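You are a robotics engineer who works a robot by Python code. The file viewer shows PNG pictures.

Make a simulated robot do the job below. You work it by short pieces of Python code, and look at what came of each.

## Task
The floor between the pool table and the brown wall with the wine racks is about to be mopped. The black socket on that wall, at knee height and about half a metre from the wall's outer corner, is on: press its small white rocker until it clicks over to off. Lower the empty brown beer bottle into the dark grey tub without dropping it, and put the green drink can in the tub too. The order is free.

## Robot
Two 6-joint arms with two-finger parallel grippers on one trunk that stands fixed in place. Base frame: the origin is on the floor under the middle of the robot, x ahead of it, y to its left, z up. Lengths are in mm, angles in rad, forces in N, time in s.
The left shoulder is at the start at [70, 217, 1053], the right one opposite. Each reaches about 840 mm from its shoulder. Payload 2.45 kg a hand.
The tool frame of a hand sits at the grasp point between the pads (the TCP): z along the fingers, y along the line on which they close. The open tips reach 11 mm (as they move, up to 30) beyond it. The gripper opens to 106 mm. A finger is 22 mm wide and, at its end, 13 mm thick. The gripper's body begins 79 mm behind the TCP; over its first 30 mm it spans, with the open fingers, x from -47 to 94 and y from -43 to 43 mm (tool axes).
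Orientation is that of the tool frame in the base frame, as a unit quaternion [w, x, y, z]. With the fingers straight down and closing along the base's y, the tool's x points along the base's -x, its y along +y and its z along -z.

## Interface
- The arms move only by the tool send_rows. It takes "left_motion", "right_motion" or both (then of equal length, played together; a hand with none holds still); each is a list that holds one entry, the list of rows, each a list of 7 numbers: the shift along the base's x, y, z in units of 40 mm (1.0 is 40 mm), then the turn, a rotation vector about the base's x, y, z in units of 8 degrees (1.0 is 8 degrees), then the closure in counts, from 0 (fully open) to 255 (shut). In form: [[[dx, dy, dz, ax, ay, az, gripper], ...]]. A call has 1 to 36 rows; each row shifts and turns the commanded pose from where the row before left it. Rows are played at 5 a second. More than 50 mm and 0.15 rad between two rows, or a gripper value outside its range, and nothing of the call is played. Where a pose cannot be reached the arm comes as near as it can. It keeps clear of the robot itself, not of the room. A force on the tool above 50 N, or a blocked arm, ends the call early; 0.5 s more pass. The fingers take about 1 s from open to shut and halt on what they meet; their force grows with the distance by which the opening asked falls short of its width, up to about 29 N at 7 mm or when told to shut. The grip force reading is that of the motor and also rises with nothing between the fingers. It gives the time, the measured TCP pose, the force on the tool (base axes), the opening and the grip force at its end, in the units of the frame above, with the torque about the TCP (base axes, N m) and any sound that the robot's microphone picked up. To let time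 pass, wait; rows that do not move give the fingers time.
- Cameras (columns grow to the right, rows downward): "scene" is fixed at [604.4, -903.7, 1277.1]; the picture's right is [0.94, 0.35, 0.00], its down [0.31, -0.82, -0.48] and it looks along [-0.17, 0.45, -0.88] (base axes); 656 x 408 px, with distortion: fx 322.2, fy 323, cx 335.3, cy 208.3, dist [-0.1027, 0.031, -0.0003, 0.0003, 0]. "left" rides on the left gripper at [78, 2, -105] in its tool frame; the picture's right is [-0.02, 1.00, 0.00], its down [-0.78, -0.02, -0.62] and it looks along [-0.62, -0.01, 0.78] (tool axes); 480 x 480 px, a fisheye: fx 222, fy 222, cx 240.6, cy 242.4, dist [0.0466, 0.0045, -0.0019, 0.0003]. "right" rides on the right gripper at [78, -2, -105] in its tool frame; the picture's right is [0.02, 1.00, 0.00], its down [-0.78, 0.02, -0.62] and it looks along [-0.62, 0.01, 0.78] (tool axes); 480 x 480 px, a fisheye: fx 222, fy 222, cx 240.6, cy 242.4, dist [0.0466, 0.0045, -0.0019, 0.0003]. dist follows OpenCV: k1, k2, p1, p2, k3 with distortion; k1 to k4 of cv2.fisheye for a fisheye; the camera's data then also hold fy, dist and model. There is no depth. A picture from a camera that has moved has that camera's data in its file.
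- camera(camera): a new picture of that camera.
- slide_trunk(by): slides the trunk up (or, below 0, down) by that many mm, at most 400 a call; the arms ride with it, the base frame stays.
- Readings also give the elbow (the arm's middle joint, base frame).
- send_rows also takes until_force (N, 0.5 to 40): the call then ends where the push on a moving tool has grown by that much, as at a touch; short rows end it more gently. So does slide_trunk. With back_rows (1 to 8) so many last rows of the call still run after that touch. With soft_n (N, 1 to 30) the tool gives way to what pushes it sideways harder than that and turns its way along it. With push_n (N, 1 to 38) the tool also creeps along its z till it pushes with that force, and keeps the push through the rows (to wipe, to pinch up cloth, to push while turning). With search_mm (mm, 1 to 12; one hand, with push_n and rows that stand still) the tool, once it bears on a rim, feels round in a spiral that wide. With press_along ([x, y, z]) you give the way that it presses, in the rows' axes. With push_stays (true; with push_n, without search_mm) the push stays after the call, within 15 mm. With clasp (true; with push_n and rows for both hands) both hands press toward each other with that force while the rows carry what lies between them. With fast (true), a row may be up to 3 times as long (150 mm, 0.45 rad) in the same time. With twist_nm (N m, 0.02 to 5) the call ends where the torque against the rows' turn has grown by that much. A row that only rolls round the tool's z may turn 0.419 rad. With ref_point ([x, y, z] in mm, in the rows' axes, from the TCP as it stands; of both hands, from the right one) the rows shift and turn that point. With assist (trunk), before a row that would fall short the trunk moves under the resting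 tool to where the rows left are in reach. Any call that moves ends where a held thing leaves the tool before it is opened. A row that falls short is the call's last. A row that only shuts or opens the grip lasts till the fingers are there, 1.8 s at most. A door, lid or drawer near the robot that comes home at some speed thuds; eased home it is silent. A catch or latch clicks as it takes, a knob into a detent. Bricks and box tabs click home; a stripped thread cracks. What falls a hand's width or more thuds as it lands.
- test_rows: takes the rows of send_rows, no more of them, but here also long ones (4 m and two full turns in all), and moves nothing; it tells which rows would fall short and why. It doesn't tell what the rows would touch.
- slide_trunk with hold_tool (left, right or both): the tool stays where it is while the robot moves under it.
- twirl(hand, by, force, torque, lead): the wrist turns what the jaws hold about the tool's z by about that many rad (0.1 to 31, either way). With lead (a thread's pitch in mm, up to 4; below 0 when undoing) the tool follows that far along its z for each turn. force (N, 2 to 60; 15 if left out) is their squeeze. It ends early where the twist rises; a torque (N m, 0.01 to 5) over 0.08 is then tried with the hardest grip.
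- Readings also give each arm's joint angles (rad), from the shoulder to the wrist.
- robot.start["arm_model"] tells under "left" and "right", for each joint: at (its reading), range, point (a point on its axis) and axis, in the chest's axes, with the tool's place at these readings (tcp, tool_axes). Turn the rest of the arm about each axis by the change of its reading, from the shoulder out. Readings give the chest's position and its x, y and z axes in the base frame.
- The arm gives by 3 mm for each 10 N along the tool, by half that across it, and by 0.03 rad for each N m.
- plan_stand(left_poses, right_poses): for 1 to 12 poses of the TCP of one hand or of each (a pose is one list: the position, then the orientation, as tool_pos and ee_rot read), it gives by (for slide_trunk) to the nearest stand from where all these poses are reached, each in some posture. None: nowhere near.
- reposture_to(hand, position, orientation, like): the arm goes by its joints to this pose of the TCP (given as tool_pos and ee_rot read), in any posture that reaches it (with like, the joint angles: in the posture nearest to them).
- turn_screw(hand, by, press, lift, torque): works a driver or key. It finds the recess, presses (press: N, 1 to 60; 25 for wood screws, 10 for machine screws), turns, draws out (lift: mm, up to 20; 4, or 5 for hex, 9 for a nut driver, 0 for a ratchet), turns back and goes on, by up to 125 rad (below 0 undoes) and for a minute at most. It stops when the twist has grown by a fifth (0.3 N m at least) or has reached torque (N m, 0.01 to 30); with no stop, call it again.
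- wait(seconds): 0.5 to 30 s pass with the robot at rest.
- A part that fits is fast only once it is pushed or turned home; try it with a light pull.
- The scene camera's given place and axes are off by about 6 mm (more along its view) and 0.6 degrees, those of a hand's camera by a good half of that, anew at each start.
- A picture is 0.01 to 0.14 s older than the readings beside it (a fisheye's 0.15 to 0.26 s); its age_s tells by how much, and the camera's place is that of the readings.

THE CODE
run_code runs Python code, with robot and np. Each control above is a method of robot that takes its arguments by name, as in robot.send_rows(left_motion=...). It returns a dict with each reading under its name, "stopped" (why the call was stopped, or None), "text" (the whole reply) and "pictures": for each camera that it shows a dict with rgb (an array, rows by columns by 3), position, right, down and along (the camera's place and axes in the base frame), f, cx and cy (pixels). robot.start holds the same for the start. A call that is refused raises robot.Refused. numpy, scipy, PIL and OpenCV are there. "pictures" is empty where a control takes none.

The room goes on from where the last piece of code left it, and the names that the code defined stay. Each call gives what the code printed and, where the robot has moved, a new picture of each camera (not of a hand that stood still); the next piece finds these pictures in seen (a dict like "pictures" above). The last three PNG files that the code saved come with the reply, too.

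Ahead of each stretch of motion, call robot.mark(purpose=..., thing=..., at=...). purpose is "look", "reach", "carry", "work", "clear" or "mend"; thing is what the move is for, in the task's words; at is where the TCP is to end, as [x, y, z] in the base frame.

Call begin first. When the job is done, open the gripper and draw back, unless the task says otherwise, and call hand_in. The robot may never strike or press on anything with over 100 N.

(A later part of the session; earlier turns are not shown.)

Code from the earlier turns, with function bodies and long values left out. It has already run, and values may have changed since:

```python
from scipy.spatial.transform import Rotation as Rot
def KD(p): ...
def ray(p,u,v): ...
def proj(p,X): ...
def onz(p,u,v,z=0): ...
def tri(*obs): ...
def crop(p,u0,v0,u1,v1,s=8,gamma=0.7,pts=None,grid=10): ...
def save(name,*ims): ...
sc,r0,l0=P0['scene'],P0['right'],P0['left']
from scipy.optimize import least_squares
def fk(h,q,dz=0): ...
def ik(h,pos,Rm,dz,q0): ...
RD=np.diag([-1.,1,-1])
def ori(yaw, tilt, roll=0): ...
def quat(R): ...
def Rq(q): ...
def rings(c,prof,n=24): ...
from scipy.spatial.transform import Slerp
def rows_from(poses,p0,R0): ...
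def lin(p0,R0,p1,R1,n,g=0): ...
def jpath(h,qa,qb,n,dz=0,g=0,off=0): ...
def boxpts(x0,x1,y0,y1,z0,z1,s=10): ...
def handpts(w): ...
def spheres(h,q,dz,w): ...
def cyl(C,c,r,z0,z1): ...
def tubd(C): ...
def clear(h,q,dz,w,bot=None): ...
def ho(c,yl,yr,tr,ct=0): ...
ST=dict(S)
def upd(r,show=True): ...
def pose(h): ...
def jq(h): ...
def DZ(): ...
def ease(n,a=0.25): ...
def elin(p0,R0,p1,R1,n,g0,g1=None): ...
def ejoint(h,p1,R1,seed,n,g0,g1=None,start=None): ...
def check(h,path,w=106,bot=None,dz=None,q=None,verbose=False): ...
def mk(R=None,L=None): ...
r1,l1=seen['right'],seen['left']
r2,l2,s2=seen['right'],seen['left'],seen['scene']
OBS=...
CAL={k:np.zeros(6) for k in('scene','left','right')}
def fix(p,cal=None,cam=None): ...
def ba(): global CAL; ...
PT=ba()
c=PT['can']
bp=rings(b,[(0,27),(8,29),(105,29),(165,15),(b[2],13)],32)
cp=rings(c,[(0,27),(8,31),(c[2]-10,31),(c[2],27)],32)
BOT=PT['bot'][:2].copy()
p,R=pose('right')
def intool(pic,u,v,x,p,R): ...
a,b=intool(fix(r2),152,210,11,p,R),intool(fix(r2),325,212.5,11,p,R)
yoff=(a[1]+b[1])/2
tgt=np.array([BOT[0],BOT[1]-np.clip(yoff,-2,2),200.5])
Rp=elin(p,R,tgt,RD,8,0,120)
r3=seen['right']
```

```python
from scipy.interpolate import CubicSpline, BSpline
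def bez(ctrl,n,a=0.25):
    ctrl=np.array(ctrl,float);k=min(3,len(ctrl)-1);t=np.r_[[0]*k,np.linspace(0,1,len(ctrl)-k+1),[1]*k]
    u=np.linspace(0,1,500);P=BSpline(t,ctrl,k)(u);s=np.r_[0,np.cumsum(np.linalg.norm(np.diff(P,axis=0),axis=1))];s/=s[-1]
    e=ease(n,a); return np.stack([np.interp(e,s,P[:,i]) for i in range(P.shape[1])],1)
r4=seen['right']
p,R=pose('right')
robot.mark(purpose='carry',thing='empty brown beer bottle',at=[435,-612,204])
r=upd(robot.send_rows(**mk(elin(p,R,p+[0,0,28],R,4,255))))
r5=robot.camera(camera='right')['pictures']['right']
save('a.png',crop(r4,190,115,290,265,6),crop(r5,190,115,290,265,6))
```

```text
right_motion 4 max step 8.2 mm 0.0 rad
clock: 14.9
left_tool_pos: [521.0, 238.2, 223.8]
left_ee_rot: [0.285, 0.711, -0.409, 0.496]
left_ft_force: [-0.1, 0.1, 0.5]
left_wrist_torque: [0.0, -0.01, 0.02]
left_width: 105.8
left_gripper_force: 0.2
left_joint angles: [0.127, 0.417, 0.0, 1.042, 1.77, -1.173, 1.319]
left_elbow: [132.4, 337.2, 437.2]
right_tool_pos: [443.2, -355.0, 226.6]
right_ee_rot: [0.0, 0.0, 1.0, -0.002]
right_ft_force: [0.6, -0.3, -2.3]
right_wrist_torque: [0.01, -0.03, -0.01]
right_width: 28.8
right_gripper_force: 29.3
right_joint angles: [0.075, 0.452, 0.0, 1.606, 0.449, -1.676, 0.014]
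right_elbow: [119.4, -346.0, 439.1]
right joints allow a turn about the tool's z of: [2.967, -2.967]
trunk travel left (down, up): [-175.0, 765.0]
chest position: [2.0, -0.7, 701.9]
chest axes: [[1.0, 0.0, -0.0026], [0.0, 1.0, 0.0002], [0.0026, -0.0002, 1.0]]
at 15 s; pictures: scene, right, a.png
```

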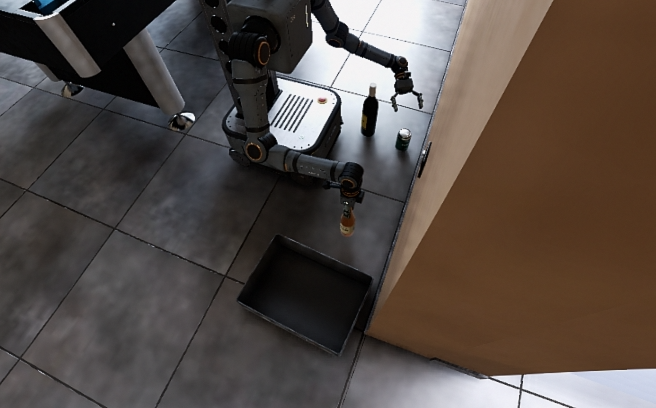

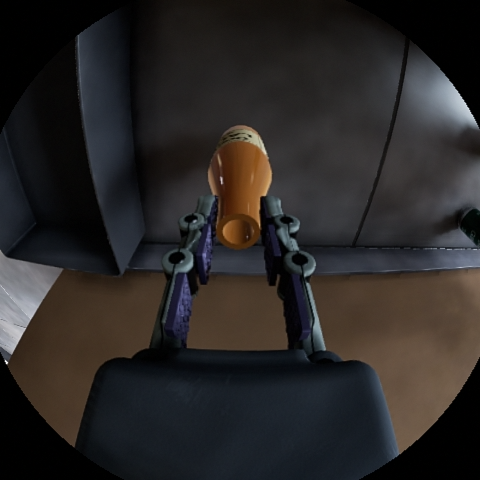

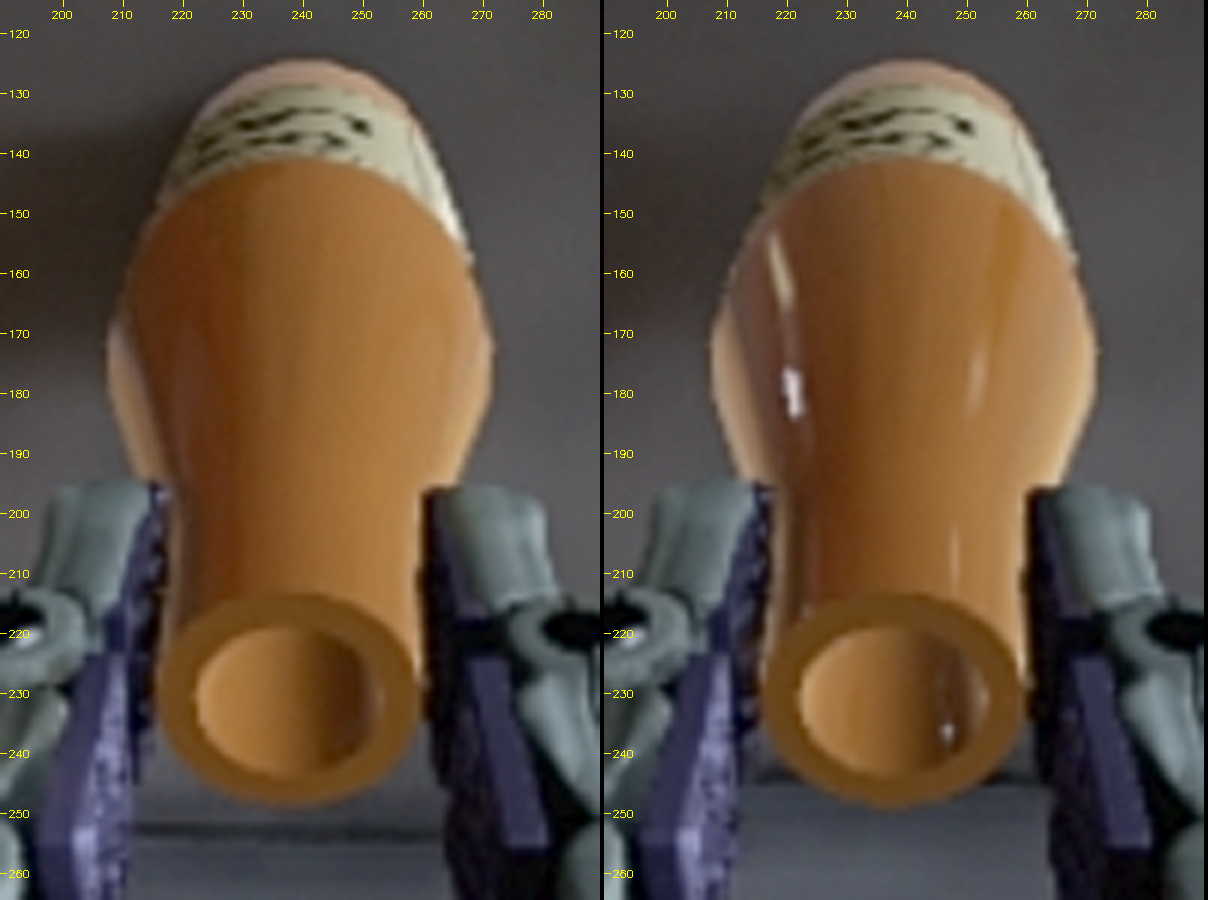

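```python
p,R=pose('right')
P=bez([p,[443,-362,310],[441,-440,365],[437,-560,368],[435,-612,352],[435,-613,290],[435,-613,222]],22,0.2)
Rp=[(x,RD,255) for x in P]
gap=min(tubd(np.array(rings(x,[(x[2]-200,30)]))).min() for x in P); print('bottle to rim',gap)
check('right',Rp,30)
kw=mk(Rp);t=robot.test_rows(**kw)['text'];print(t)
if 'every row' in t and gap>20:
    r=upd(robot.send_rows(**kw))
```

```text
bottle to rim 38.57671869541511
right err 0.0 marg 0.19 dq 0.11 q [ 0.429  0.791  0.     0.733  0.721 -1.372 -0.57 ] {'wine': (513, 'hand', 0), 'wall': (150, 'hand', 0), 'floor': (192, 'hand', 21), 'tub': (86, 'hand', 21)}
right_motion 22 max step 24.1 mm 0.004 rad
every row is in reach
clock: 20.1
left_tool_pos: [521.0, 238.0, 223.9]
left_ee_rot: [0.285, 0.711, -0.409, 0.496]
left_ft_force: [-0.1, -0.3, -0.1]
left_wrist_torque: [-0.03, -0.02, 0.05]
left_width: 105.8
left_gripper_force: 0.1
left_joint angles: [0.127, 0.417, 0.0, 1.042, 1.77, -1.173, 1.319]
left_elbow: [132.4, 337.2, 437.2]
right_tool_pos: [436.3, -613.7, 221.3]
right_ee_rot: [0.004, -0.001, 1.0, -0.001]
right_ft_force: [-0.5, 0.2, -2.0]
right_wrist_torque: [-0.01, 0.0, -0.01]
right_width: 28.8
right_gripper_force: 28.9
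right_joint angles: [0.412, 0.799, 0.0, 0.754, 0.738, -1.368, -0.564]
right_elbow: [179.9, -430.6, 524.9]
right joints allow a turn about the tool's z of: [3.491, -2.443]
trunk travel left (down, up): [-175.0, 765.0]
chest position: [2.2, -0.7, 702.5]
chest axes: [[1.0, 0.0, -0.0027], [0.0, 1.0, 0.0011], [0.0027, -0.0011, 1.0]]
at 20 s; pictures: scene, right
```

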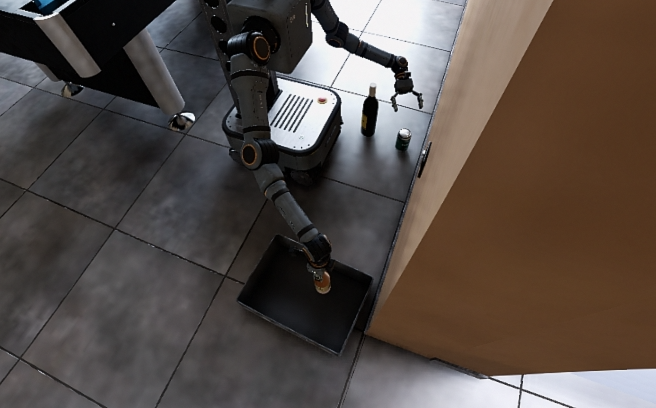

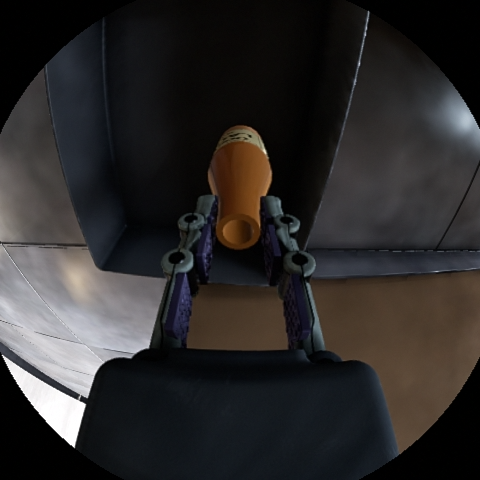

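```python
rows=[[0,0,-d/40,0,0,0,255] for d in [4,4,3,2,2,1.5,1.5,1.5,1.5,1.5,1.5]]
r=upd(robot.send_rows(right_motion=[rows],until_force=2.5))
```

```text
clock: 22.6
left_tool_pos: [521.0, 237.9, 224.0]
left_ee_rot: [0.285, 0.711, -0.409, 0.496]
left_ft_force: [0.1, -0.7, 0.8]
left_wrist_torque: [0.01, -0.01, 0.02]
left_width: 105.8
left_gripper_force: 0.0
left_joint angles: [0.127, 0.417, 0.0, 1.042, 1.77, -1.173, 1.319]
left_elbow: [132.4, 337.2, 437.2]
right_tool_pos: [436.9, -614.4, 204.1]
right_ee_rot: [0.004, -0.001, 1.0, -0.002]
right_ft_force: [0.9, -1.2, 0.0]
right_wrist_torque: [-0.07, -0.01, 0.0]
right_width: 28.8
right_gripper_force: 29.0
right_joint angles: [0.463, 0.764, 0.0, 0.651, 0.695, -1.314, -0.606]
right_elbow: [188.0, -422.3, 521.4]
right joints allow a turn about the tool's z of: [3.491, -2.269]
trunk travel left (down, up): [-175.0, 765.0]
chest position: [2.1, -0.6, 702.5]
chest axes: [[1.0, 0.0, -0.0026], [0.0, 1.0, 0.0008], [0.0026, -0.0008, 1.0]]
stopped in row 10 (right hand): the force on the tool changed by as much as was asked; the commanded pose now lies on the row's line, as far along as the tool got
at 23 s; pictures: scene, right
```

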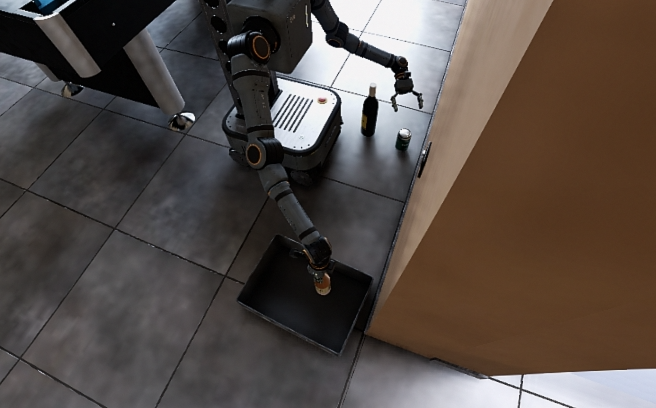

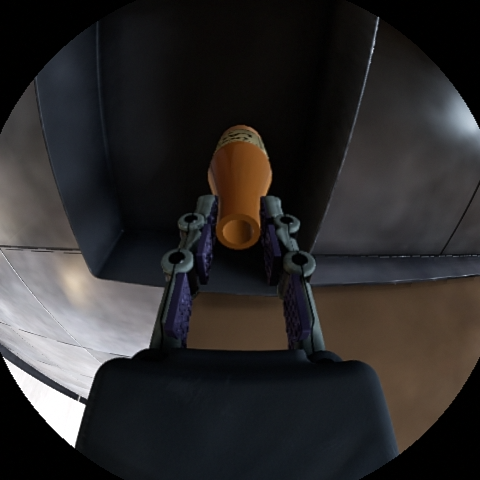

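```python
BOT2=np.array(ST['right_tool_pos'][:2])
p,R=pose('right')
robot.mark(purpose='clear',thing='empty brown beer bottle',at=(p+[0,0,55]).tolist())
Rp=[(p,R,120)]+elin(p,R,p+[0,0,55],R,4,120)
r=upd(robot.send_rows(**mk(Rp)),False); print(r['stopped'],r['right_tool_pos'],r['right_width'])
r6=robot.camera(camera='right')['pictures']['right']; r6['cam']='right'; save('a.png',crop(r6,0,0,480,360,2,grid=40))
p,R=pose('right'); RS=ori(0,65,0); pre=np.array([555,-228.3,498.])
n=20
P=bez([p,p+[3,25,70],[480,-400,450],[520,-240,498],pre],n); sl=Slerp([0,1],Rot.from_matrix([R,RS])); e=np.minimum(ease(n),1)
Rp=[(P[i],sl(e[i]).as_matrix(),120+135*np.clip((i-3)/10,0,1)) for i in range(n)]
check('right',Rp,56,BOT2)
kw=mk(Rp);t=robot.test_rows(**kw)['text'];print(t)
if 'every row' in t and r['stopped'] is None:
    robot.mark(purpose='reach',thing="black socket's small white rocker",at=pre.tolist())
    r=upd(robot.send_rows(**kw))
```

```text
right_motion 5 max step 16.1 mm 0.0 rad
None [435.4, -614.2, 259.2] 56.1
right err 0.1517 marg 0.15 dq 0.46 q [-0.022  0.107  0.     2.29   0.048 -1.132  0.078] {'wine': (450, 'hand', 19), 'wall': (65, 'hand', 19), 'floor': (236, 'hand', 0), 'tub': (118, 'hand', 0), 'bot': (39, 'hand', 0)}
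right_motion 20 max step 29.9 mm 0.069 rad
right hand would fall short: row 6, 7, 8, 9, 10, 11, 12, 13, 14, 15, 16 (row 6: the arm can't take that pose from this posture; short by 9.0 mm and 0.017 rad; another posture of the arm reaches the last pose; with assist the robot looks for a place from which the rows are in reach)
at 25 s; pictures: scene, right, a.png
```

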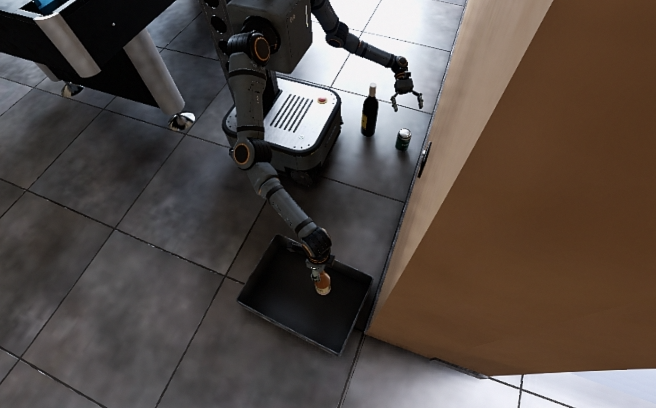

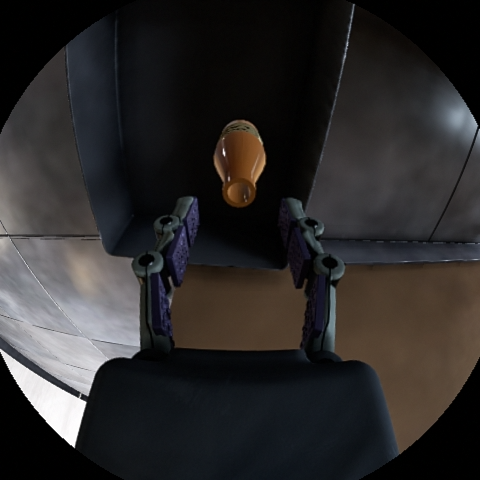

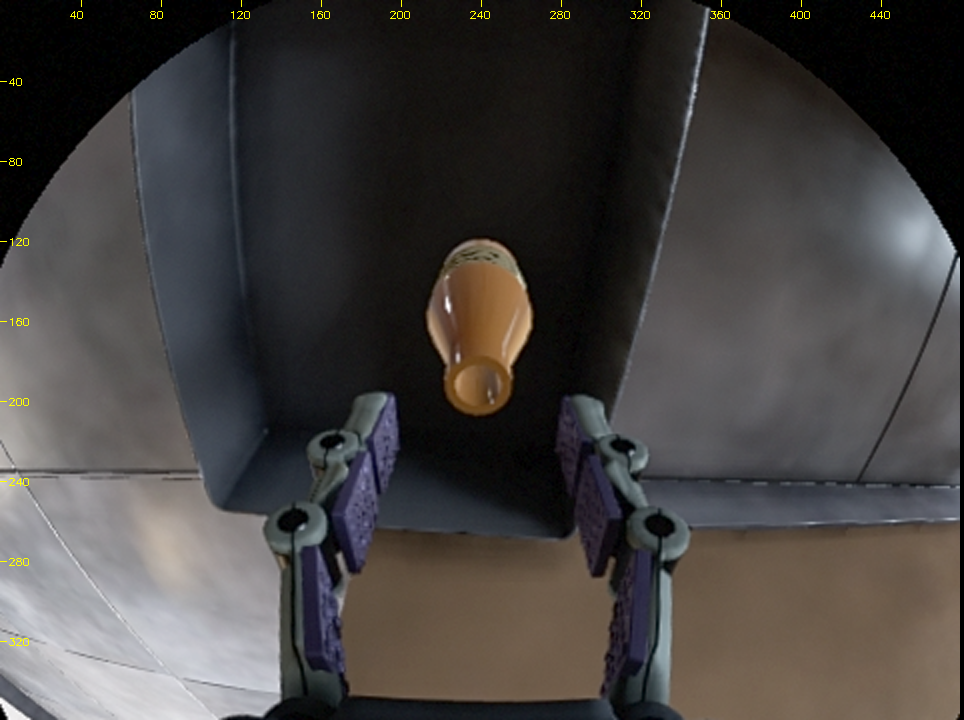

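```python
Rp=ejoint('right',pre,RS,[0,0.1,0,2.2,0,-1.1,0],20,120)
Rp=[(a,b,120+135*np.clip((i-3)/10,0,1)) for i,(a,b,_) in enumerate(Rp)]
print(np.array([a for a,_,_ in Rp]).round())
check('right',Rp,56,BOT2)
cl=[];q=jq('right')
for a,b,_ in Rp:
    q=ik('right',a,b,DZ(),q)[0]; cl.append(min(v[0] for v in clear('right',q,DZ(),56,BOT2).values()))
kw=mk(Rp);t=robot.test_rows(**kw)['text'];print(t,min(cl))
if 'every row' in t and min(cl)>30:
    robot.mark(purpose='reach',thing="black socket's small white rocker",at=pre.tolist())
    r=upd(robot.send_rows(**kw))
```

```text
[[ 439. -610.  258.]
 [ 448. -599.  255.]
 [ 462. -580.  252.]
 [ 479. -556.  250.]
 [ 497. -528.  249.]
 [ 513. -498.  251.]
 [ 528. -468.  256.]
 [ 541. -438.  264.]
 [ 552. -408.  275.]
 [ 562. -379.  289.]
 [ 569. -351.  306.]
 [ 574. -325.  325.]
 [ 577. -301.  348.]
 [ 578. -280.  373.]
 [ 576. -262.  401.]
 [ 572. -248.  429.]
 [ 567. -238.  456.]
 [ 561. -232.  479.]
 [ 557. -229.  493.]
 [ 555. -228.  498.]]
right err 0.0 marg 0.22 dq 0.09 q [-0.022  0.107  0.     2.29   0.048 -1.132  0.078] {'wine': (450, 'hand', 19), 'wall': (39, 'hand', 13), 'floor': (217, 'hand', 4), 'tub': (93, 'hand', 3), 'bot': (28, 'hand', 2)}
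right_motion 20 max step 34.0 mm 0.092 rad
every row is in reach 28
at 25 s; pictures: scene
```

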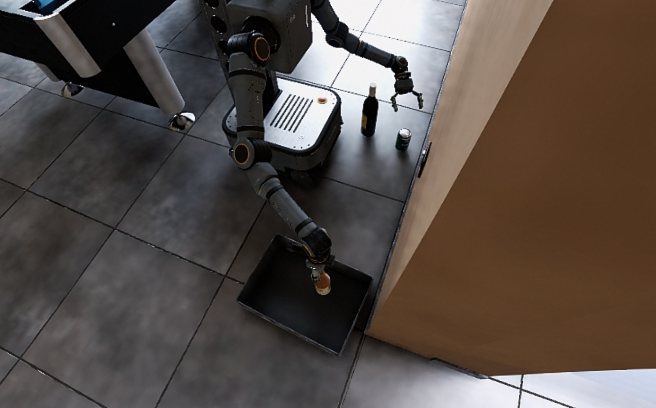

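```python
e=ease(20)
Rp2=[(a+np.array([-25,0,42])*np.sin(np.pi*min(t,1)),b,g) for (a,b,g),t in zip(Rp,e)]
check('right',Rp2,56,BOT2)
kw=mk(Rp2);t=robot.test_rows(**kw)['text'];print(t)
if 'every row' in t:
    robot.mark(purpose='reach',thing="black socket's small white rocker",at=pre.tolist())
    r=upd(robot.send_rows(**kw))
```

```text
right err 0.0 marg 0.22 dq 0.12 q [-0.022  0.107  0.     2.29   0.048 -1.132  0.078] {'wine': (450, 'hand', 19), 'wall': (56, 'hand', 14), 'floor': (232, 'hand', 0), 'tub': (108, 'hand', 2), 'bot': (35, 'hand', 0)}
right_motion 20 max step 34.2 mm 0.092 rad
every row is in reach
clock: 29.7
left_tool_pos: [520.9, 238.3, 223.7]
left_ee_rot: [0.285, 0.711, -0.408, 0.497]
left_ft_force: [1.0, -0.8, 0.3]
left_wrist_torque: [0.0, 0.01, -0.04]
left_width: 105.8
left_gripper_force: 0.1
left_joint angles: [0.129, 0.417, 0.0, 1.042, 1.77, -1.173, 1.318]
left_elbow: [132.4, 337.2, 437.2]
right_tool_pos: [555.6, -228.5, 498.9]
right_ee_rot: [0.539, -0.002, 0.843, 0.001]
right_ft_force: [-0.4, 0.1, 0.3]
right_wrist_torque: [0.0, 0.04, 0.0]
right_width: 0.0
right_gripper_force: 21.7
right_joint angles: [-0.024, 0.108, 0.0, 2.295, 0.049, -1.131, 0.079]
right_elbow: [91.2, -247.9, 406.5]
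right joints allow a turn about the tool's z of: [2.793, -2.967]
trunk travel left (down, up): [-175.0, 765.0]
chest position: [0.2, 0.5, 702.4]
chest axes: [[1.0, 0.0, -0.0022], [0.0, 1.0, -0.0005], [0.0022, 0.0005, 1.0]]
at 30 s; pictures: scene, right
```

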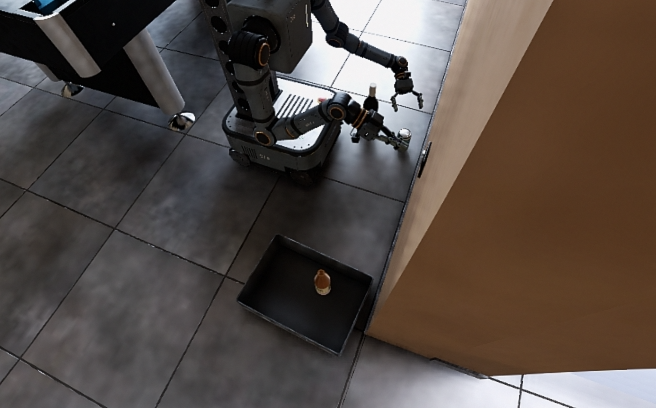

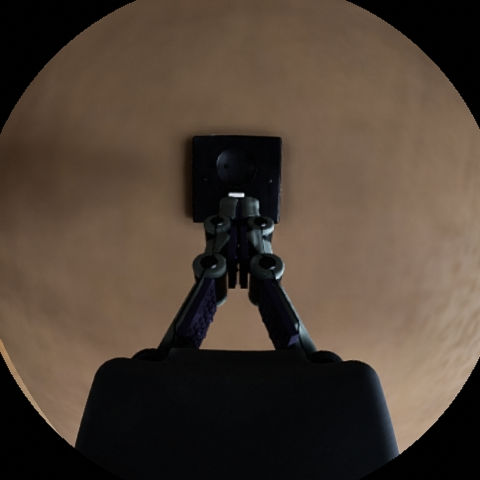

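```python
def avg(cam,n=6):
    ps=[robot.camera(camera=cam)['pictures'][cam] for _ in range(n)]
    o=dict(ps[-1]); o['rgb']=np.mean([p['rgb'].astype(float) for p in ps],0).round().astype(np.uint8); o['cam']=cam; return o
r7=avg('right'); s7=avg('scene')
save('a.png',crop(r7,180,125,295,240,9,0.5))
save('b.png',crop(s7,408,136,438,182,20,1.0,grid=5),crop(r1,300,268,330,300,20,0.5,grid=5),crop(r0,290,310,316,340,20,0.5,grid=5))
```

```text
at 30 s; pictures: a.png, b.png
```

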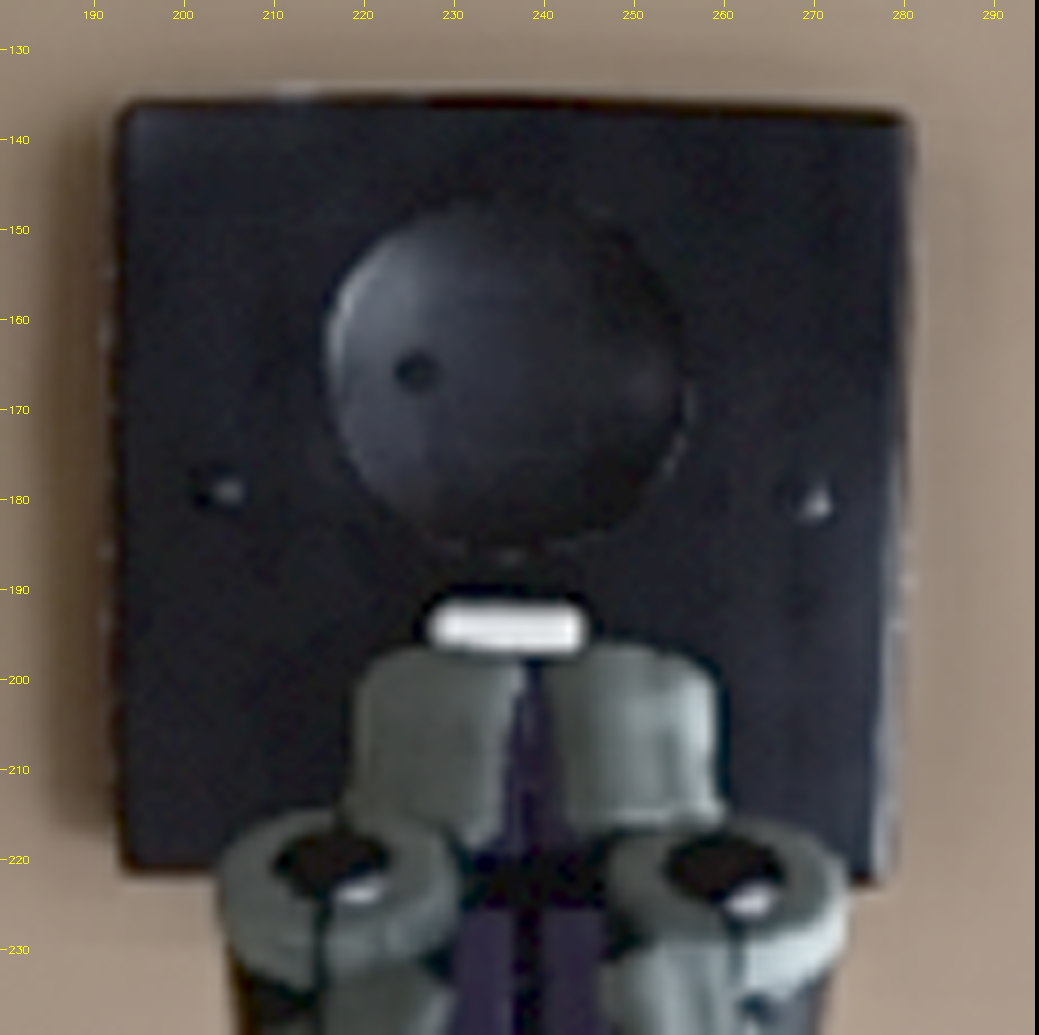

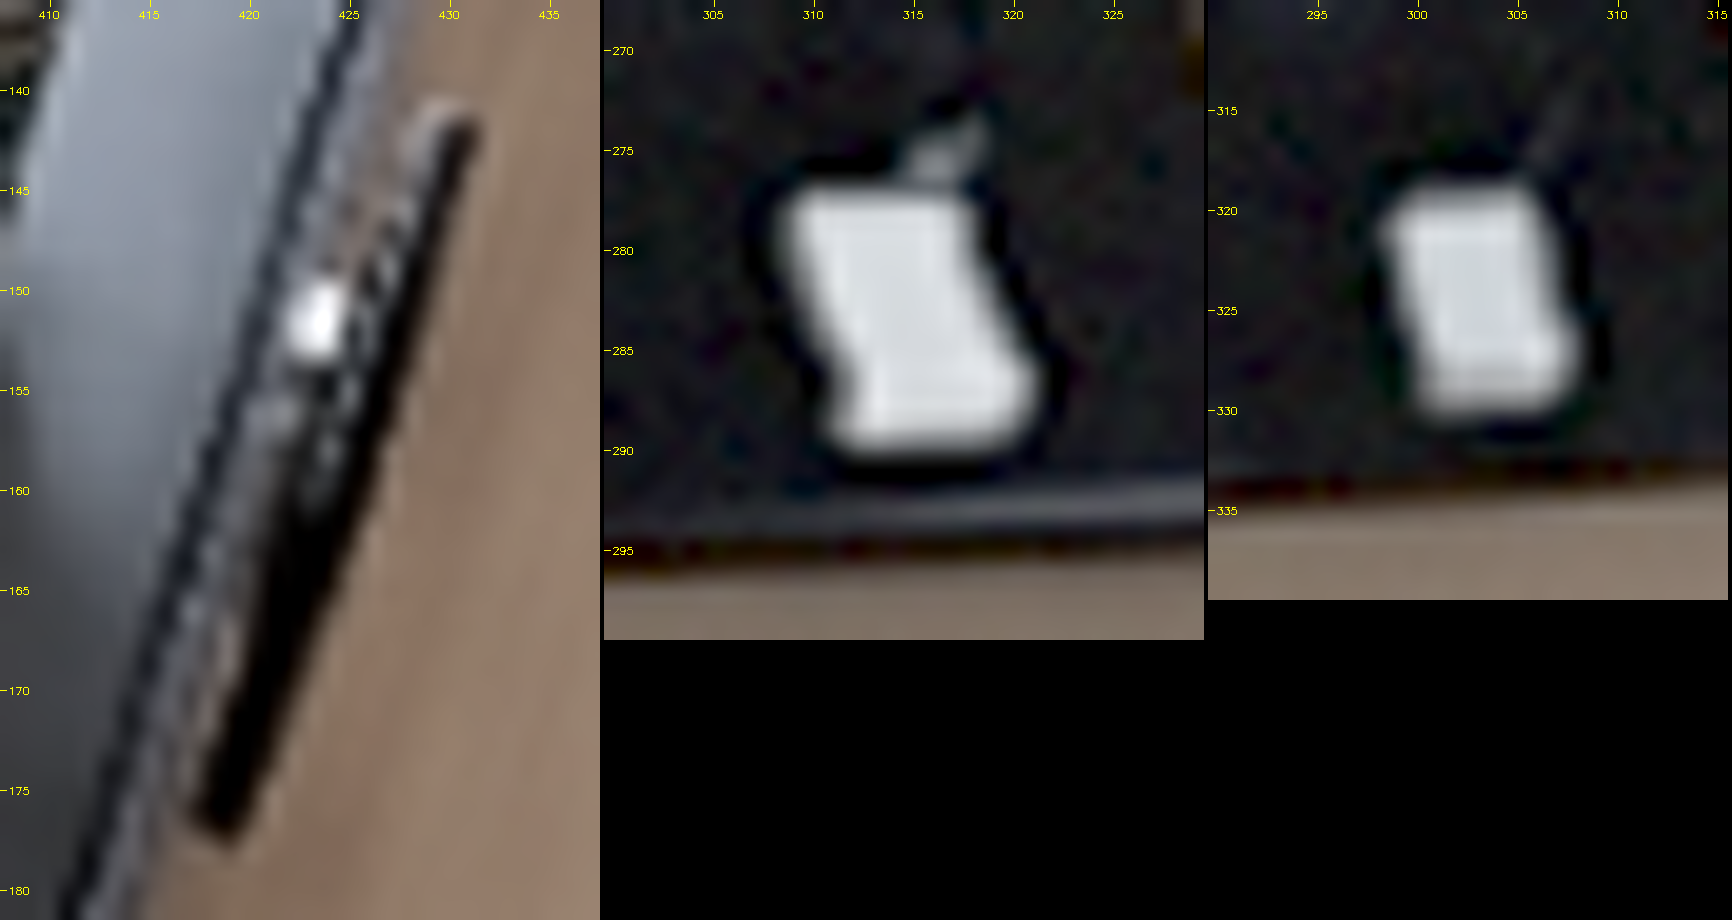

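```python
OBS['bot'].append((r3,240.2,229.5)) if len(OBS['bot'])==7 else None
def model(m):
    xp,yc,zc,W,th,xb,zb,xt,zt,w=m
    return {'pb-':[xp,yc-W/2,zc-W/2],'pb+':[xp,yc+W/2,zc-W/2],'pt-':[xp,yc-W/2,zc+W/2],'pt+':[xp,yc+W/2,zc+W/2],'kt-':[xp+th,yc-W/2,zc+W/2],'kt+':[xp+th,yc+W/2,zc+W/2],'kb+':[xp+th,yc+W/2,zc-W/2],
     'rb-':[xb,yc-w/2,zb],'rb+':[xb,yc+w/2,zb],'rt-':[xt,yc-w/2,zt],'rt+':[xt,yc+w/2,zt]}
MO=[(r7,'pb-',192.7,135.8),(r7,'pb+',281,137.3),(r7,'pt-',193,222),(r7,'pt+',278.8,223),(r7,'rb-',227.5,191.5),(r7,'rb+',244.6,191.8),
(r1,'pt+',339,292),(r1,'kt-',290,297),(r1,'rb-',308.7,277),(r1,'rb+',317.3,277),(r1,'rt-',312.2,286.5),(r1,'rt+',321.5,286.3),
(r0,'rb-',298.2,319.2),(r0,'rb+',305.5,319),(r0,'rt+',308.2,327.3),(r0,'pb+',314,301),(r0,'kt-',284,335.5),
(l0,'pb-',28,228.5),(l0,'kb+',51.5,226.5),(l0,'kt+',29,253.3),(l1,'kb+',284.5,120),(l1,'kt+',287.3,87.5),(l1,'pb-',297.3,109),(sc,'kt-',419.3,178),(sc,'kt+',431.7,141.5)]
names=['can','bot','wine']
sig=np.r_[4,4,8,[.008]*3,2.5,2.5,4,[.0045]*3,2.5,2.5,4,[.0045]*3]
un=lambda x:{k:(x[:18]*sig)[6*i:6*i+6] for i,k in enumerate(('scene','left','right'))}
def f(x):
    cal=un(x); r=[x[:18]]; M=model(x[27:])
    for i,n in enumerate(names):
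        for p,u,v in OBS[n]: r.append((proj(fix(p,cal),x[18+3*i:21+3*i])[0]-[u,v])/0.7)
    for p,k,u,v in MO: r.append((proj(fix(p,cal),M[k])[0]-[u,v])/0.6)
    return np.concatenate(r)
s=least_squares(f,np.r_[np.zeros(18),PT['can'],PT['bot'],PT['wine'],642,-229,462,86,8,638,475,638,498,16]); cov=np.linalg.inv(s.jac.T@s.jac)
print(un(s.x)); print(s.x[18:27]); print('xp,yc,zc,W,th,xb,zb,xt,zt,w\n',s.x[27:],'\n',np.sqrt(np.diag(cov))[27:],'rms',np.sqrt(np.mean(s.fun[18:]**2)))
CAL=un(s.x); SM=s.x[27:]
p,R=pose('right')
for x in(6,8,11): print('tip',intool(fix(r7),239,196.5,x,p,R))
print(p,R)
```

```text
{'scene': array([  5.358, -18.652, -10.18 ,  -0.014,  -0.005,  -0.018]), 'left': array([-0.329,  1.142, -7.535, -0.004, -0.003,  0.002]), 'right': array([-3.417,  1.574, -2.619, -0.005,  0.001,  0.008])}
[ 537.345  185.184  112.644  442.413 -359.936  200.881  346.19   229.814  309.274]
xp,yc,zc,W,th,xb,zb,xt,zt,w
 [ 646.163 -235.65   462.622   86.956    3.026  635.861  475.447  630.249  501.331   15.871] 
 [1.1   1.508 1.071 0.71  1.14  1.188 1.138 1.688 1.681 0.598] rms 2.38008548738949
tip [ 6.    -4.905 36.409]
tip [ 8.    -4.914 32.439]
tip [11.    -4.928 26.485]
[ 555.6 -228.5  498.9] [[-0.42  -0.004  0.908]
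 [-0.002  1.     0.004]
 [-0.908 -0.    -0.42 ]]
at 30 s; pictures: none, as the robot has not moved
```

```python
_model=model
def model2(m):
    M=_model(m); xp,yc,zc,W,th=m[:5]; M['kb-']=[xp+th,yc-W/2,zc-W/2]; return M
MO=[(p,('kb-' if (p is sc and k=='kt-') else k),u,v) for p,k,u,v in MO]
p7,R7=pose('right')
def f(x):
    cal=un(x); r=[x[:18]]; M=model2(x[27:])
    for i,n in enumerate(names):
        for p,u,v in OBS[n]: r.append((proj(fix(p,cal),x[18+3*i:21+3*i])[0]-[u,v])/0.7)
    for p,k,u,v in MO: r.append((proj(fix(p,cal),M[k])[0]-[u,v])/0.6)
    r.append([intool(fix(r7,cal),238.8,198,10,p7,R7)[1]/0.5])
    return np.concatenate(r)
s=least_squares(f,np.r_[np.zeros(18),PT['can'],PT['bot'],PT['wine'],642,-229,462,86,8,638,475,638,498,16]); cov=np.linalg.inv(s.jac.T@s.jac)
print(un(s.x)); print(s.x[18:27]); print('xp,yc,zc,W,th,xb,zb,xt,zt,w\n',s.x[27:],'\n',np.sqrt(np.diag(cov))[27:],'rms',np.sqrt(np.mean(s.fun[18:]**2)))
d=np.zeros(len(s.x));d[32]=1;d[34]=-1;print('top out by',d@s.x,'+-',np.sqrt(d@cov@d))
CAL=un(s.x); SM=s.x[27:]
for x in(6,8,11): print('tip',intool(fix(r7),239,196.5,x,p7,R7))
```

```text
{'scene': array([-1.479,  1.249,  1.599, -0.002, -0.005,  0.   ]), 'left': array([-0.62 ,  1.004, -5.964, -0.004, -0.003,  0.003]), 'right': array([ 1.573,  0.882,  0.69 , -0.007,  0.002,  0.004])}
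[ 537.781  185.009  111.825  442.792 -355.109  200.179  346.781  230.356  305.963]
xp,yc,zc,W,th,xb,zb,xt,zt,w
 [ 642.967 -230.555  463.594   83.955    5.113  634.194  475.713  629.986  500.036   15.675] 
 [1.039 0.539 1.011 0.658 1.109 1.166 1.091 1.666 1.652 0.588] rms 0.5803161626794152
top out by 4.2078494998222595 +- 1.8120192492998521
tip [ 6.     0.153 35.86 ]
tip [ 8.     0.142 31.913]
tip [11.     0.126 25.992]
at 30 s; pictures: none, as the robot has not moved
```

```python
p,R=pose('right')
robot.mark(purpose='work',thing="black socket's small white rocker",at=[606,-230.6,499])
r=upd(robot.send_rows(**mk(elin(p,R,[590,-230.7,499],RS,4,255))),False); print(r['right_tool_pos'],r['right_ft_force'],r['stopped'])
p,R=pose('right')
steps=[3,2.5,2]+[1.3]*14
rows=[[d/40,0,0,0,0,0,255] for d in steps]
r=upd(robot.send_rows(right_motion=[rows],until_force=7))
```

```text
right_motion 4 max step 10.1 mm 0.002 rad
[589.0, -230.1, 498.7] [0.9, -0.3, 0.0] None
clock: 33.7
left_tool_pos: [521.0, 238.4, 223.7]
left_ee_rot: [0.285, 0.711, -0.408, 0.497]
left_ft_force: [-0.2, -0.2, -1.4]
left_wrist_torque: [-0.01, -0.01, 0.02]
left_width: 105.8
left_gripper_force: 0.0
left_joint angles: [0.129, 0.417, 0.0, 1.042, 1.77, -1.173, 1.318]
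left_elbow: [132.4, 337.2, 437.2]
right_tool_pos: [605.1, -230.4, 499.2]
right_ee_rot: [0.537, 0.003, 0.844, -0.002]
right_ft_force: [-3.0, -1.2, 0.4]
right_wrist_torque: [0.04, 0.03, -0.04]
right_width: 0.0
right_gripper_force: 23.1
right_joint angles: [0.129, 0.08, 0.0, 2.121, 0.04, -1.114, 0.052]
right_elbow: [137.2, -240.6, 410.6]
right joints allow a turn about the tool's z of: [2.793, -2.967]
trunk travel left (down, up): [-175.0, 765.0]
chest position: [0.2, 0.5, 702.4]
chest axes: [[1.0, 0.0, -0.0023], [0.0, 1.0, -0.0004], [0.0023, 0.0004, 1.0]]
heard: click
stopped in row 12 (right hand): the force on the tool changed by as much as was asked; the commanded pose now lies on the row's line, as far along as the tool got
at 34 s; pictures: scene, right
```

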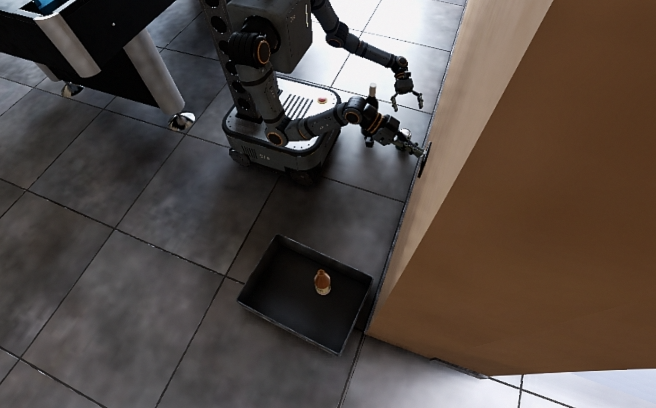

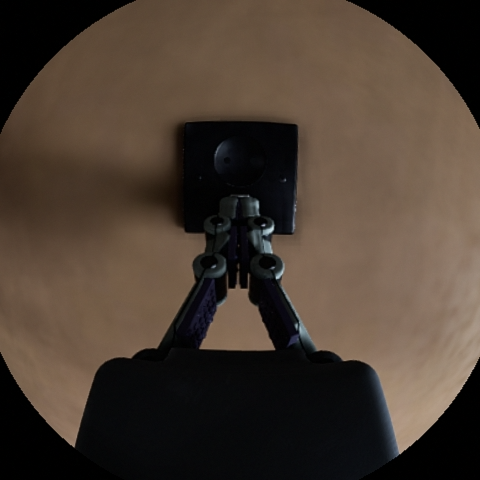

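```python
p,R=pose('right')
robot.mark(purpose='clear',thing="black socket's small white rocker",at=[560,-230,499])
Rp=elin(p,R,[560,-230,499],R,6,255)
Rp=[(a,b,g) for (a,b,_),g in zip(Rp,[255,230,170,110,50,30])]
r=upd(robot.send_rows(**mk(Rp)))
r8=avg('right'); s8=avg('scene')
M=model2(SM)
save('a.png',crop(r8,205,175,275,230,10,0.7,pts=[M[k] for k in('rb-','rb+','rt-','rt+')]),crop(s7,412,140,436,165,16,1.0,grid=5),crop(s8,412,140,436,165,16,1.0,grid=5))
```

```text
right_motion 6 max step 9.0 mm 0.0 rad
clock: 35.3
left_tool_pos: [520.9, 238.3, 223.7]
left_ee_rot: [0.285, 0.711, -0.408, 0.497]
left_ft_force: [-0.7, -0.2, 0.3]
left_wrist_torque: [-0.01, 0.01, 0.0]
left_width: 105.8
left_gripper_force: 0.0
left_joint angles: [0.129, 0.417, 0.0, 1.042, 1.77, -1.173, 1.318]
left_elbow: [132.4, 337.2, 437.2]
right_tool_pos: [559.9, -229.9, 497.7]
right_ee_rot: [0.537, 0.004, 0.844, -0.004]
right_ft_force: [-0.1, 0.1, 1.1]
right_wrist_torque: [-0.01, -0.01, -0.01]
right_width: 93.5
right_gripper_force: 0.0
right_joint angles: [-0.007, 0.101, 0.0, 2.281, 0.037, -1.138, 0.079]
right_elbow: [98.5, -246.1, 408.1]
right joints allow a turn about the tool's z of: [2.793, -2.967]
trunk travel left (down, up): [-175.0, 765.0]
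chest position: [0.2, 0.6, 702.4]
chest axes: [[1.0, 0.0, -0.0022], [0.0, 1.0, -0.0005], [0.0022, 0.0005, 1.0]]
at 35 s; pictures: scene, right, a.png
```

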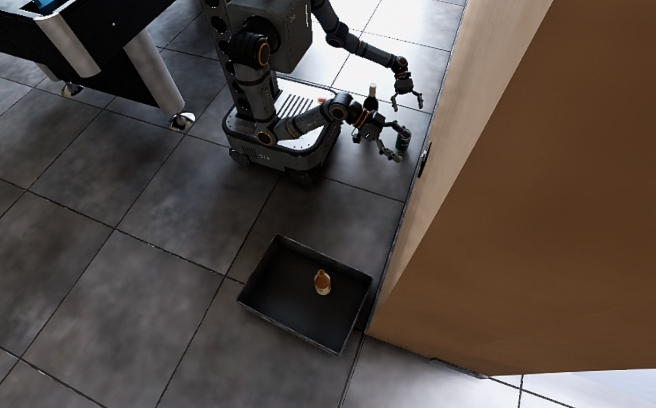

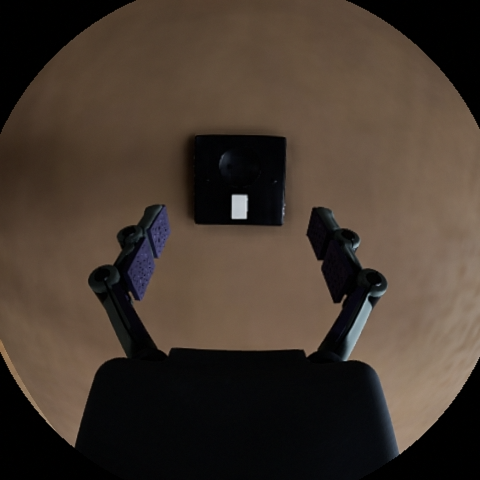

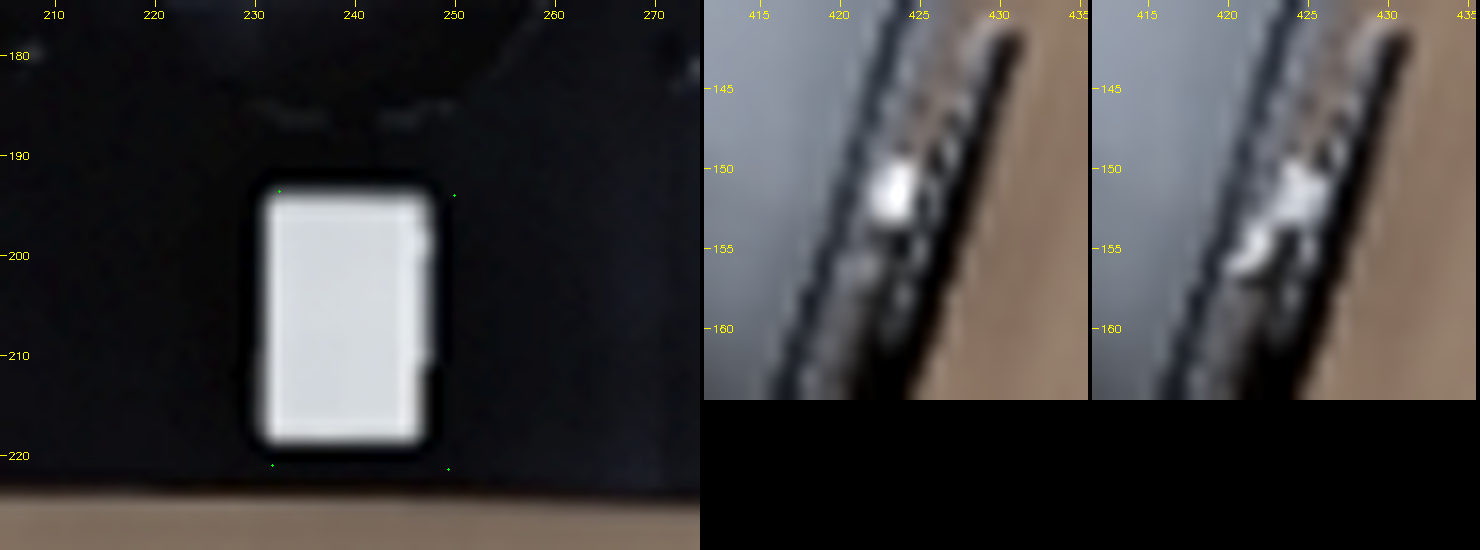

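```python
CAN=s.x[18:20].copy(); WINE=s.x[24:26].copy()
print('btn',tri((fix(r0),368,64.7),(fix(l1),432,261.5)))
print('screw',tri((fix(r0),344,70.5),(fix(sc),300.5,147)))
zd=tri((fix(r0),368,64.7),(fix(l1),432,261.5))[0][2]
for uv in[(222,124),(230,135),(260,144.5),(290,154),(300,156),(310,154),(318,146),(330,122),(340,103),(338,94),(328,88),(315,84)]: print(onz(fix(sc),*uv,zd-15).round())
for h in('left','right'): print(h,fk(h,jq(h),-510)[2][3].round(),clear(h,jq(h),-510,106,BOT2))
pl,Rl=pose('left');pr,Rr=pose('right')
RgL=ori(-60,70,180); pgL=np.array([*CAN,38.])-8*RgL[:,2]
print(robot.plan_stand(left_poses=[pgL.tolist()+quat(RgL)],right_poses=[(pr-[0,0,160]).tolist()+quat(Rr)])['text'])
for dz in(-490,-500,-510):
    q=ik('left',pgL,RgL,dz,jq('left'))[0]; print(dz,q,fk('left',q,dz)[2][3].round(),clear('left',q,dz,95))
```

```text
btn (array([ 147.595, -116.142,  252.665]), [1.3, 1.3])
screw (array([ 172.097, -170.464,  255.388]), [1.6, 1.6])
[-214. -159.  238.]
[-148. -202.  238.]
[  -1. -205.  238.]
[ 138. -207.  238.]
[ 181. -202.  238.]
[ 215. -179.  238.]
[ 229. -129.  238.]
[228.  12. 238.]
[228. 136. 238.]
[199. 188. 238.]
[141. 210. 238.]
[ 73. 215. 238.]
left [134. 337. 276.] {'wine': (37, 'hand'), 'wall': (45, 'hand'), 'floor': (48, 'hand'), 'tub': (713, 'hand'), 'bot': (776, 'hand')}
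right [  97. -247.  246.] {'wine': (392, 'hand'), 'wall': (76, 'hand'), 'floor': (184, 'elbow'), 'tub': (238, 'elbow'), 'bot': (332, 'hand')}
by: None
-490 [ 0.258  0.281  0.     0.785  1.695 -1.153  1.167] [171. 299. 293.] {'wine': (32, 'fore'), 'wall': (31, 'hand'), 'floor': (23, 'hand'), 'tub': (665, 'hand')}
-500 [ 0.227  0.29   0.     0.863  1.687 -1.147  1.218] [162. 302. 281.] {'wine': (34, 'fore'), 'wall': (31, 'hand'), 'floor': (23, 'hand'), 'tub': (665, 'hand')}
-510 [ 0.2    0.3    0.     0.931  1.679 -1.141  1.265] [155. 304. 270.] {'wine': (35, 'fore'), 'wall': (31, 'hand'), 'floor': (23, 'hand'), 'tub': (665, 'hand')}
at 35 s; pictures: scene
```

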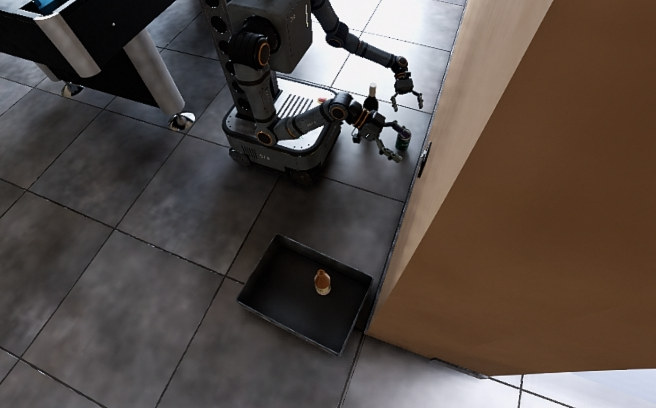

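```python
RH=ori(90,30,0); pw=np.array([505,-235,350.])
qw,e,m=ik('right',pw,RH,DZ(),[0.4,0.4,0,1.4,0.9,-1.8,-1.3]); print(qw,e,m,fk('right',qw,-505)[2][3].round(),clear('right',qw,-505,94,BOT2))
pgL=np.array([*CAN,40.])-10*RgL[:,2]
print(robot.plan_stand(left_poses=[pgL.tolist()+quat(RgL)],right_poses=[(pw-[0,0,150]).tolist()+quat(RH)])['text'])
Rp=ejoint('right',pw,RH,qw,17,30); print(np.array([a for a,_,_ in Rp]).round()[::2]); check('right',Rp,94,BOT2)
Rp2=elin(*pose('right'),pw,RH,17,30); check('right',Rp2,94,BOT2)
kw=mk(Rp2);print(robot.test_rows(**kw)['text'])
```

```text
[ 0.354  0.393  0.     1.559  0.942 -1.869 -1.398] 6.375116972874186e-11 0.13810140299234464 [ 192. -331.  300.] {'wine': (417, 'hand'), 'wall': (73, 'hand'), 'floor': (171, 'hand'), 'tub': (178, 'fore'), 'bot': (217, 'hand')}
by: None
[[ 561. -229.  494.]
 [ 565. -223.  466.]
 [ 566. -216.  429.]
 [ 561. -213.  397.]
 [ 552. -214.  373.]
 [ 539. -217.  356.]
 [ 524. -223.  348.]
 [ 511. -231.  348.]
 [ 505. -235.  350.]]
right err 0.0 marg 0.14 dq 0.11 q [ 0.354  0.393  0.     1.559  0.942 -1.869 -1.398] {'wine': (406, 'hand', 10), 'wall': (37, 'hand', 7), 'floor': (322, 'hand', 12), 'tub': (298, 'hand', 16), 'bot': (292, 'hand', 16)}
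right err 0.0 marg 0.14 dq 0.16 q [ 0.354  0.393  0.     1.559  0.942 -1.869 -1.398] {'wine': (427, 'hand', 10), 'wall': (58, 'hand', 6), 'floor': (327, 'hand', 16), 'tub': (294, 'fore', 11), 'bot': (292, 'hand', 16)}
right_motion 17 max step 11.3 mm 0.12 rad
every row is in reach
at 35 s; pictures: scene
```

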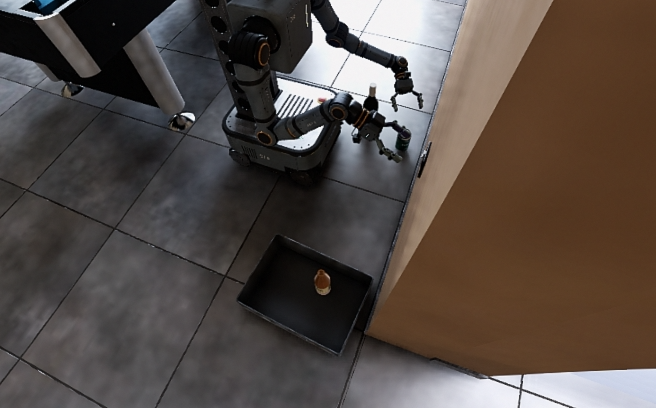

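```python
print('L',robot.plan_stand(left_poses=[pgL.tolist()+quat(RgL)])['text'])
print('Lpre',robot.plan_stand(left_poses=[[521,238,70]+quat(RgL)])['text'])
for yaw in(-50,-55,-58):
    print('L',yaw,robot.plan_stand(left_poses=[pgL.tolist()+quat(ori(yaw,70,180))])['text'])
for P_ in([505,-235,200],[505,-235,170],[490,-250,160],[505,-260,200]):
    print(P_,'R',robot.plan_stand(right_poses=[P_+quat(RH)])['text'],'both',robot.plan_stand(left_poses=[pgL.tolist()+quat(RgL)],right_poses=[P_+quat(RH)])['text'])
```

```text
L by: None
Lpre by: None
L -50 by: None
L -55 by: None
L -58 by: None
[505, -235, 200] R by: -100.0 both by: None
[505, -235, 170] R by: -100.0 both by: None
[490, -250, 160] R by: -100.0 both by: None
[505, -260, 200] R by: -100.0 both by: None
at 35 s; pictures: scene
```

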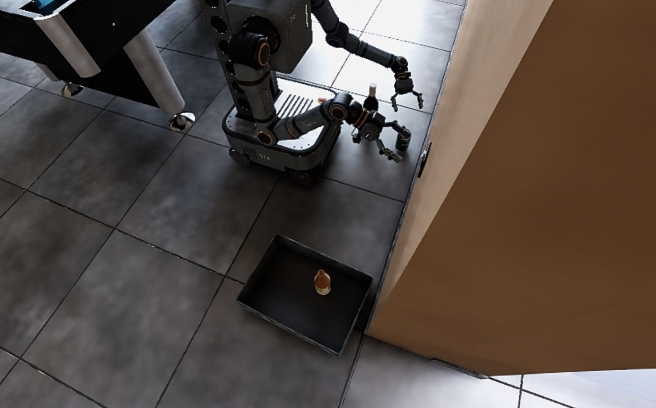

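```python
robot.mark(purpose='reach',thing='green drink can (right hand readies for the hand-over)',at=pw.tolist())
r=upd(robot.send_rows(**mk(elin(*pose('right'),pw,RH,15,30))),False)
print(r['stopped'],r['right_tool_pos'],r['right_elbow'],r['right_joint angles'])
if r['stopped'] is None and r['right_elbow'][1]<-310:
    robot.mark(purpose='reach',thing='green drink can',at=[521,238,72])
    r=upd(robot.slide_trunk(by=-152,until_force=6))
```

```text
right_motion 15 max step 12.8 mm 0.136 rad
None [505.0, -234.1, 348.8] [191.1, -329.6, 455.5] [0.351, 0.394, 0.0, 1.567, 0.948, -1.876, -1.393]
clock: 49.0
left_tool_pos: [521.1, 237.3, 71.0]
left_ee_rot: [0.285, 0.711, -0.408, 0.496]
left_ft_force: [0.6, -1.1, 0.3]
left_wrist_torque: [-0.01, 0.01, 0.01]
left_width: 105.8
left_gripper_force: 0.1
left_joint angles: [0.134, 0.414, 0.0, 1.031, 1.768, -1.175, 1.312]
left_elbow: [135.6, 336.9, 284.6]
right_tool_pos: [503.5, -234.2, 197.5]
right_ee_rot: [-0.18, 0.683, -0.683, -0.186]
right_ft_force: [-0.1, 0.4, 0.4]
right_wrist_torque: [0.02, -0.01, 0.0]
right_width: 93.3
right_gripper_force: 0.0
right_joint angles: [0.349, 0.394, 0.0, 1.566, 0.946, -1.874, -1.393]
right_elbow: [189.3, -331.2, 306.6]
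trunk travel left (down, up): [-23.0, 917.0]
chest position: [1.6, -0.4, 551.2]
chest axes: [[1.0, 0.0, -0.0026], [0.0, 1.0, -0.0001], [0.0026, 0.0001, 1.0]]
at 49 s; pictures: scene, right, left
```

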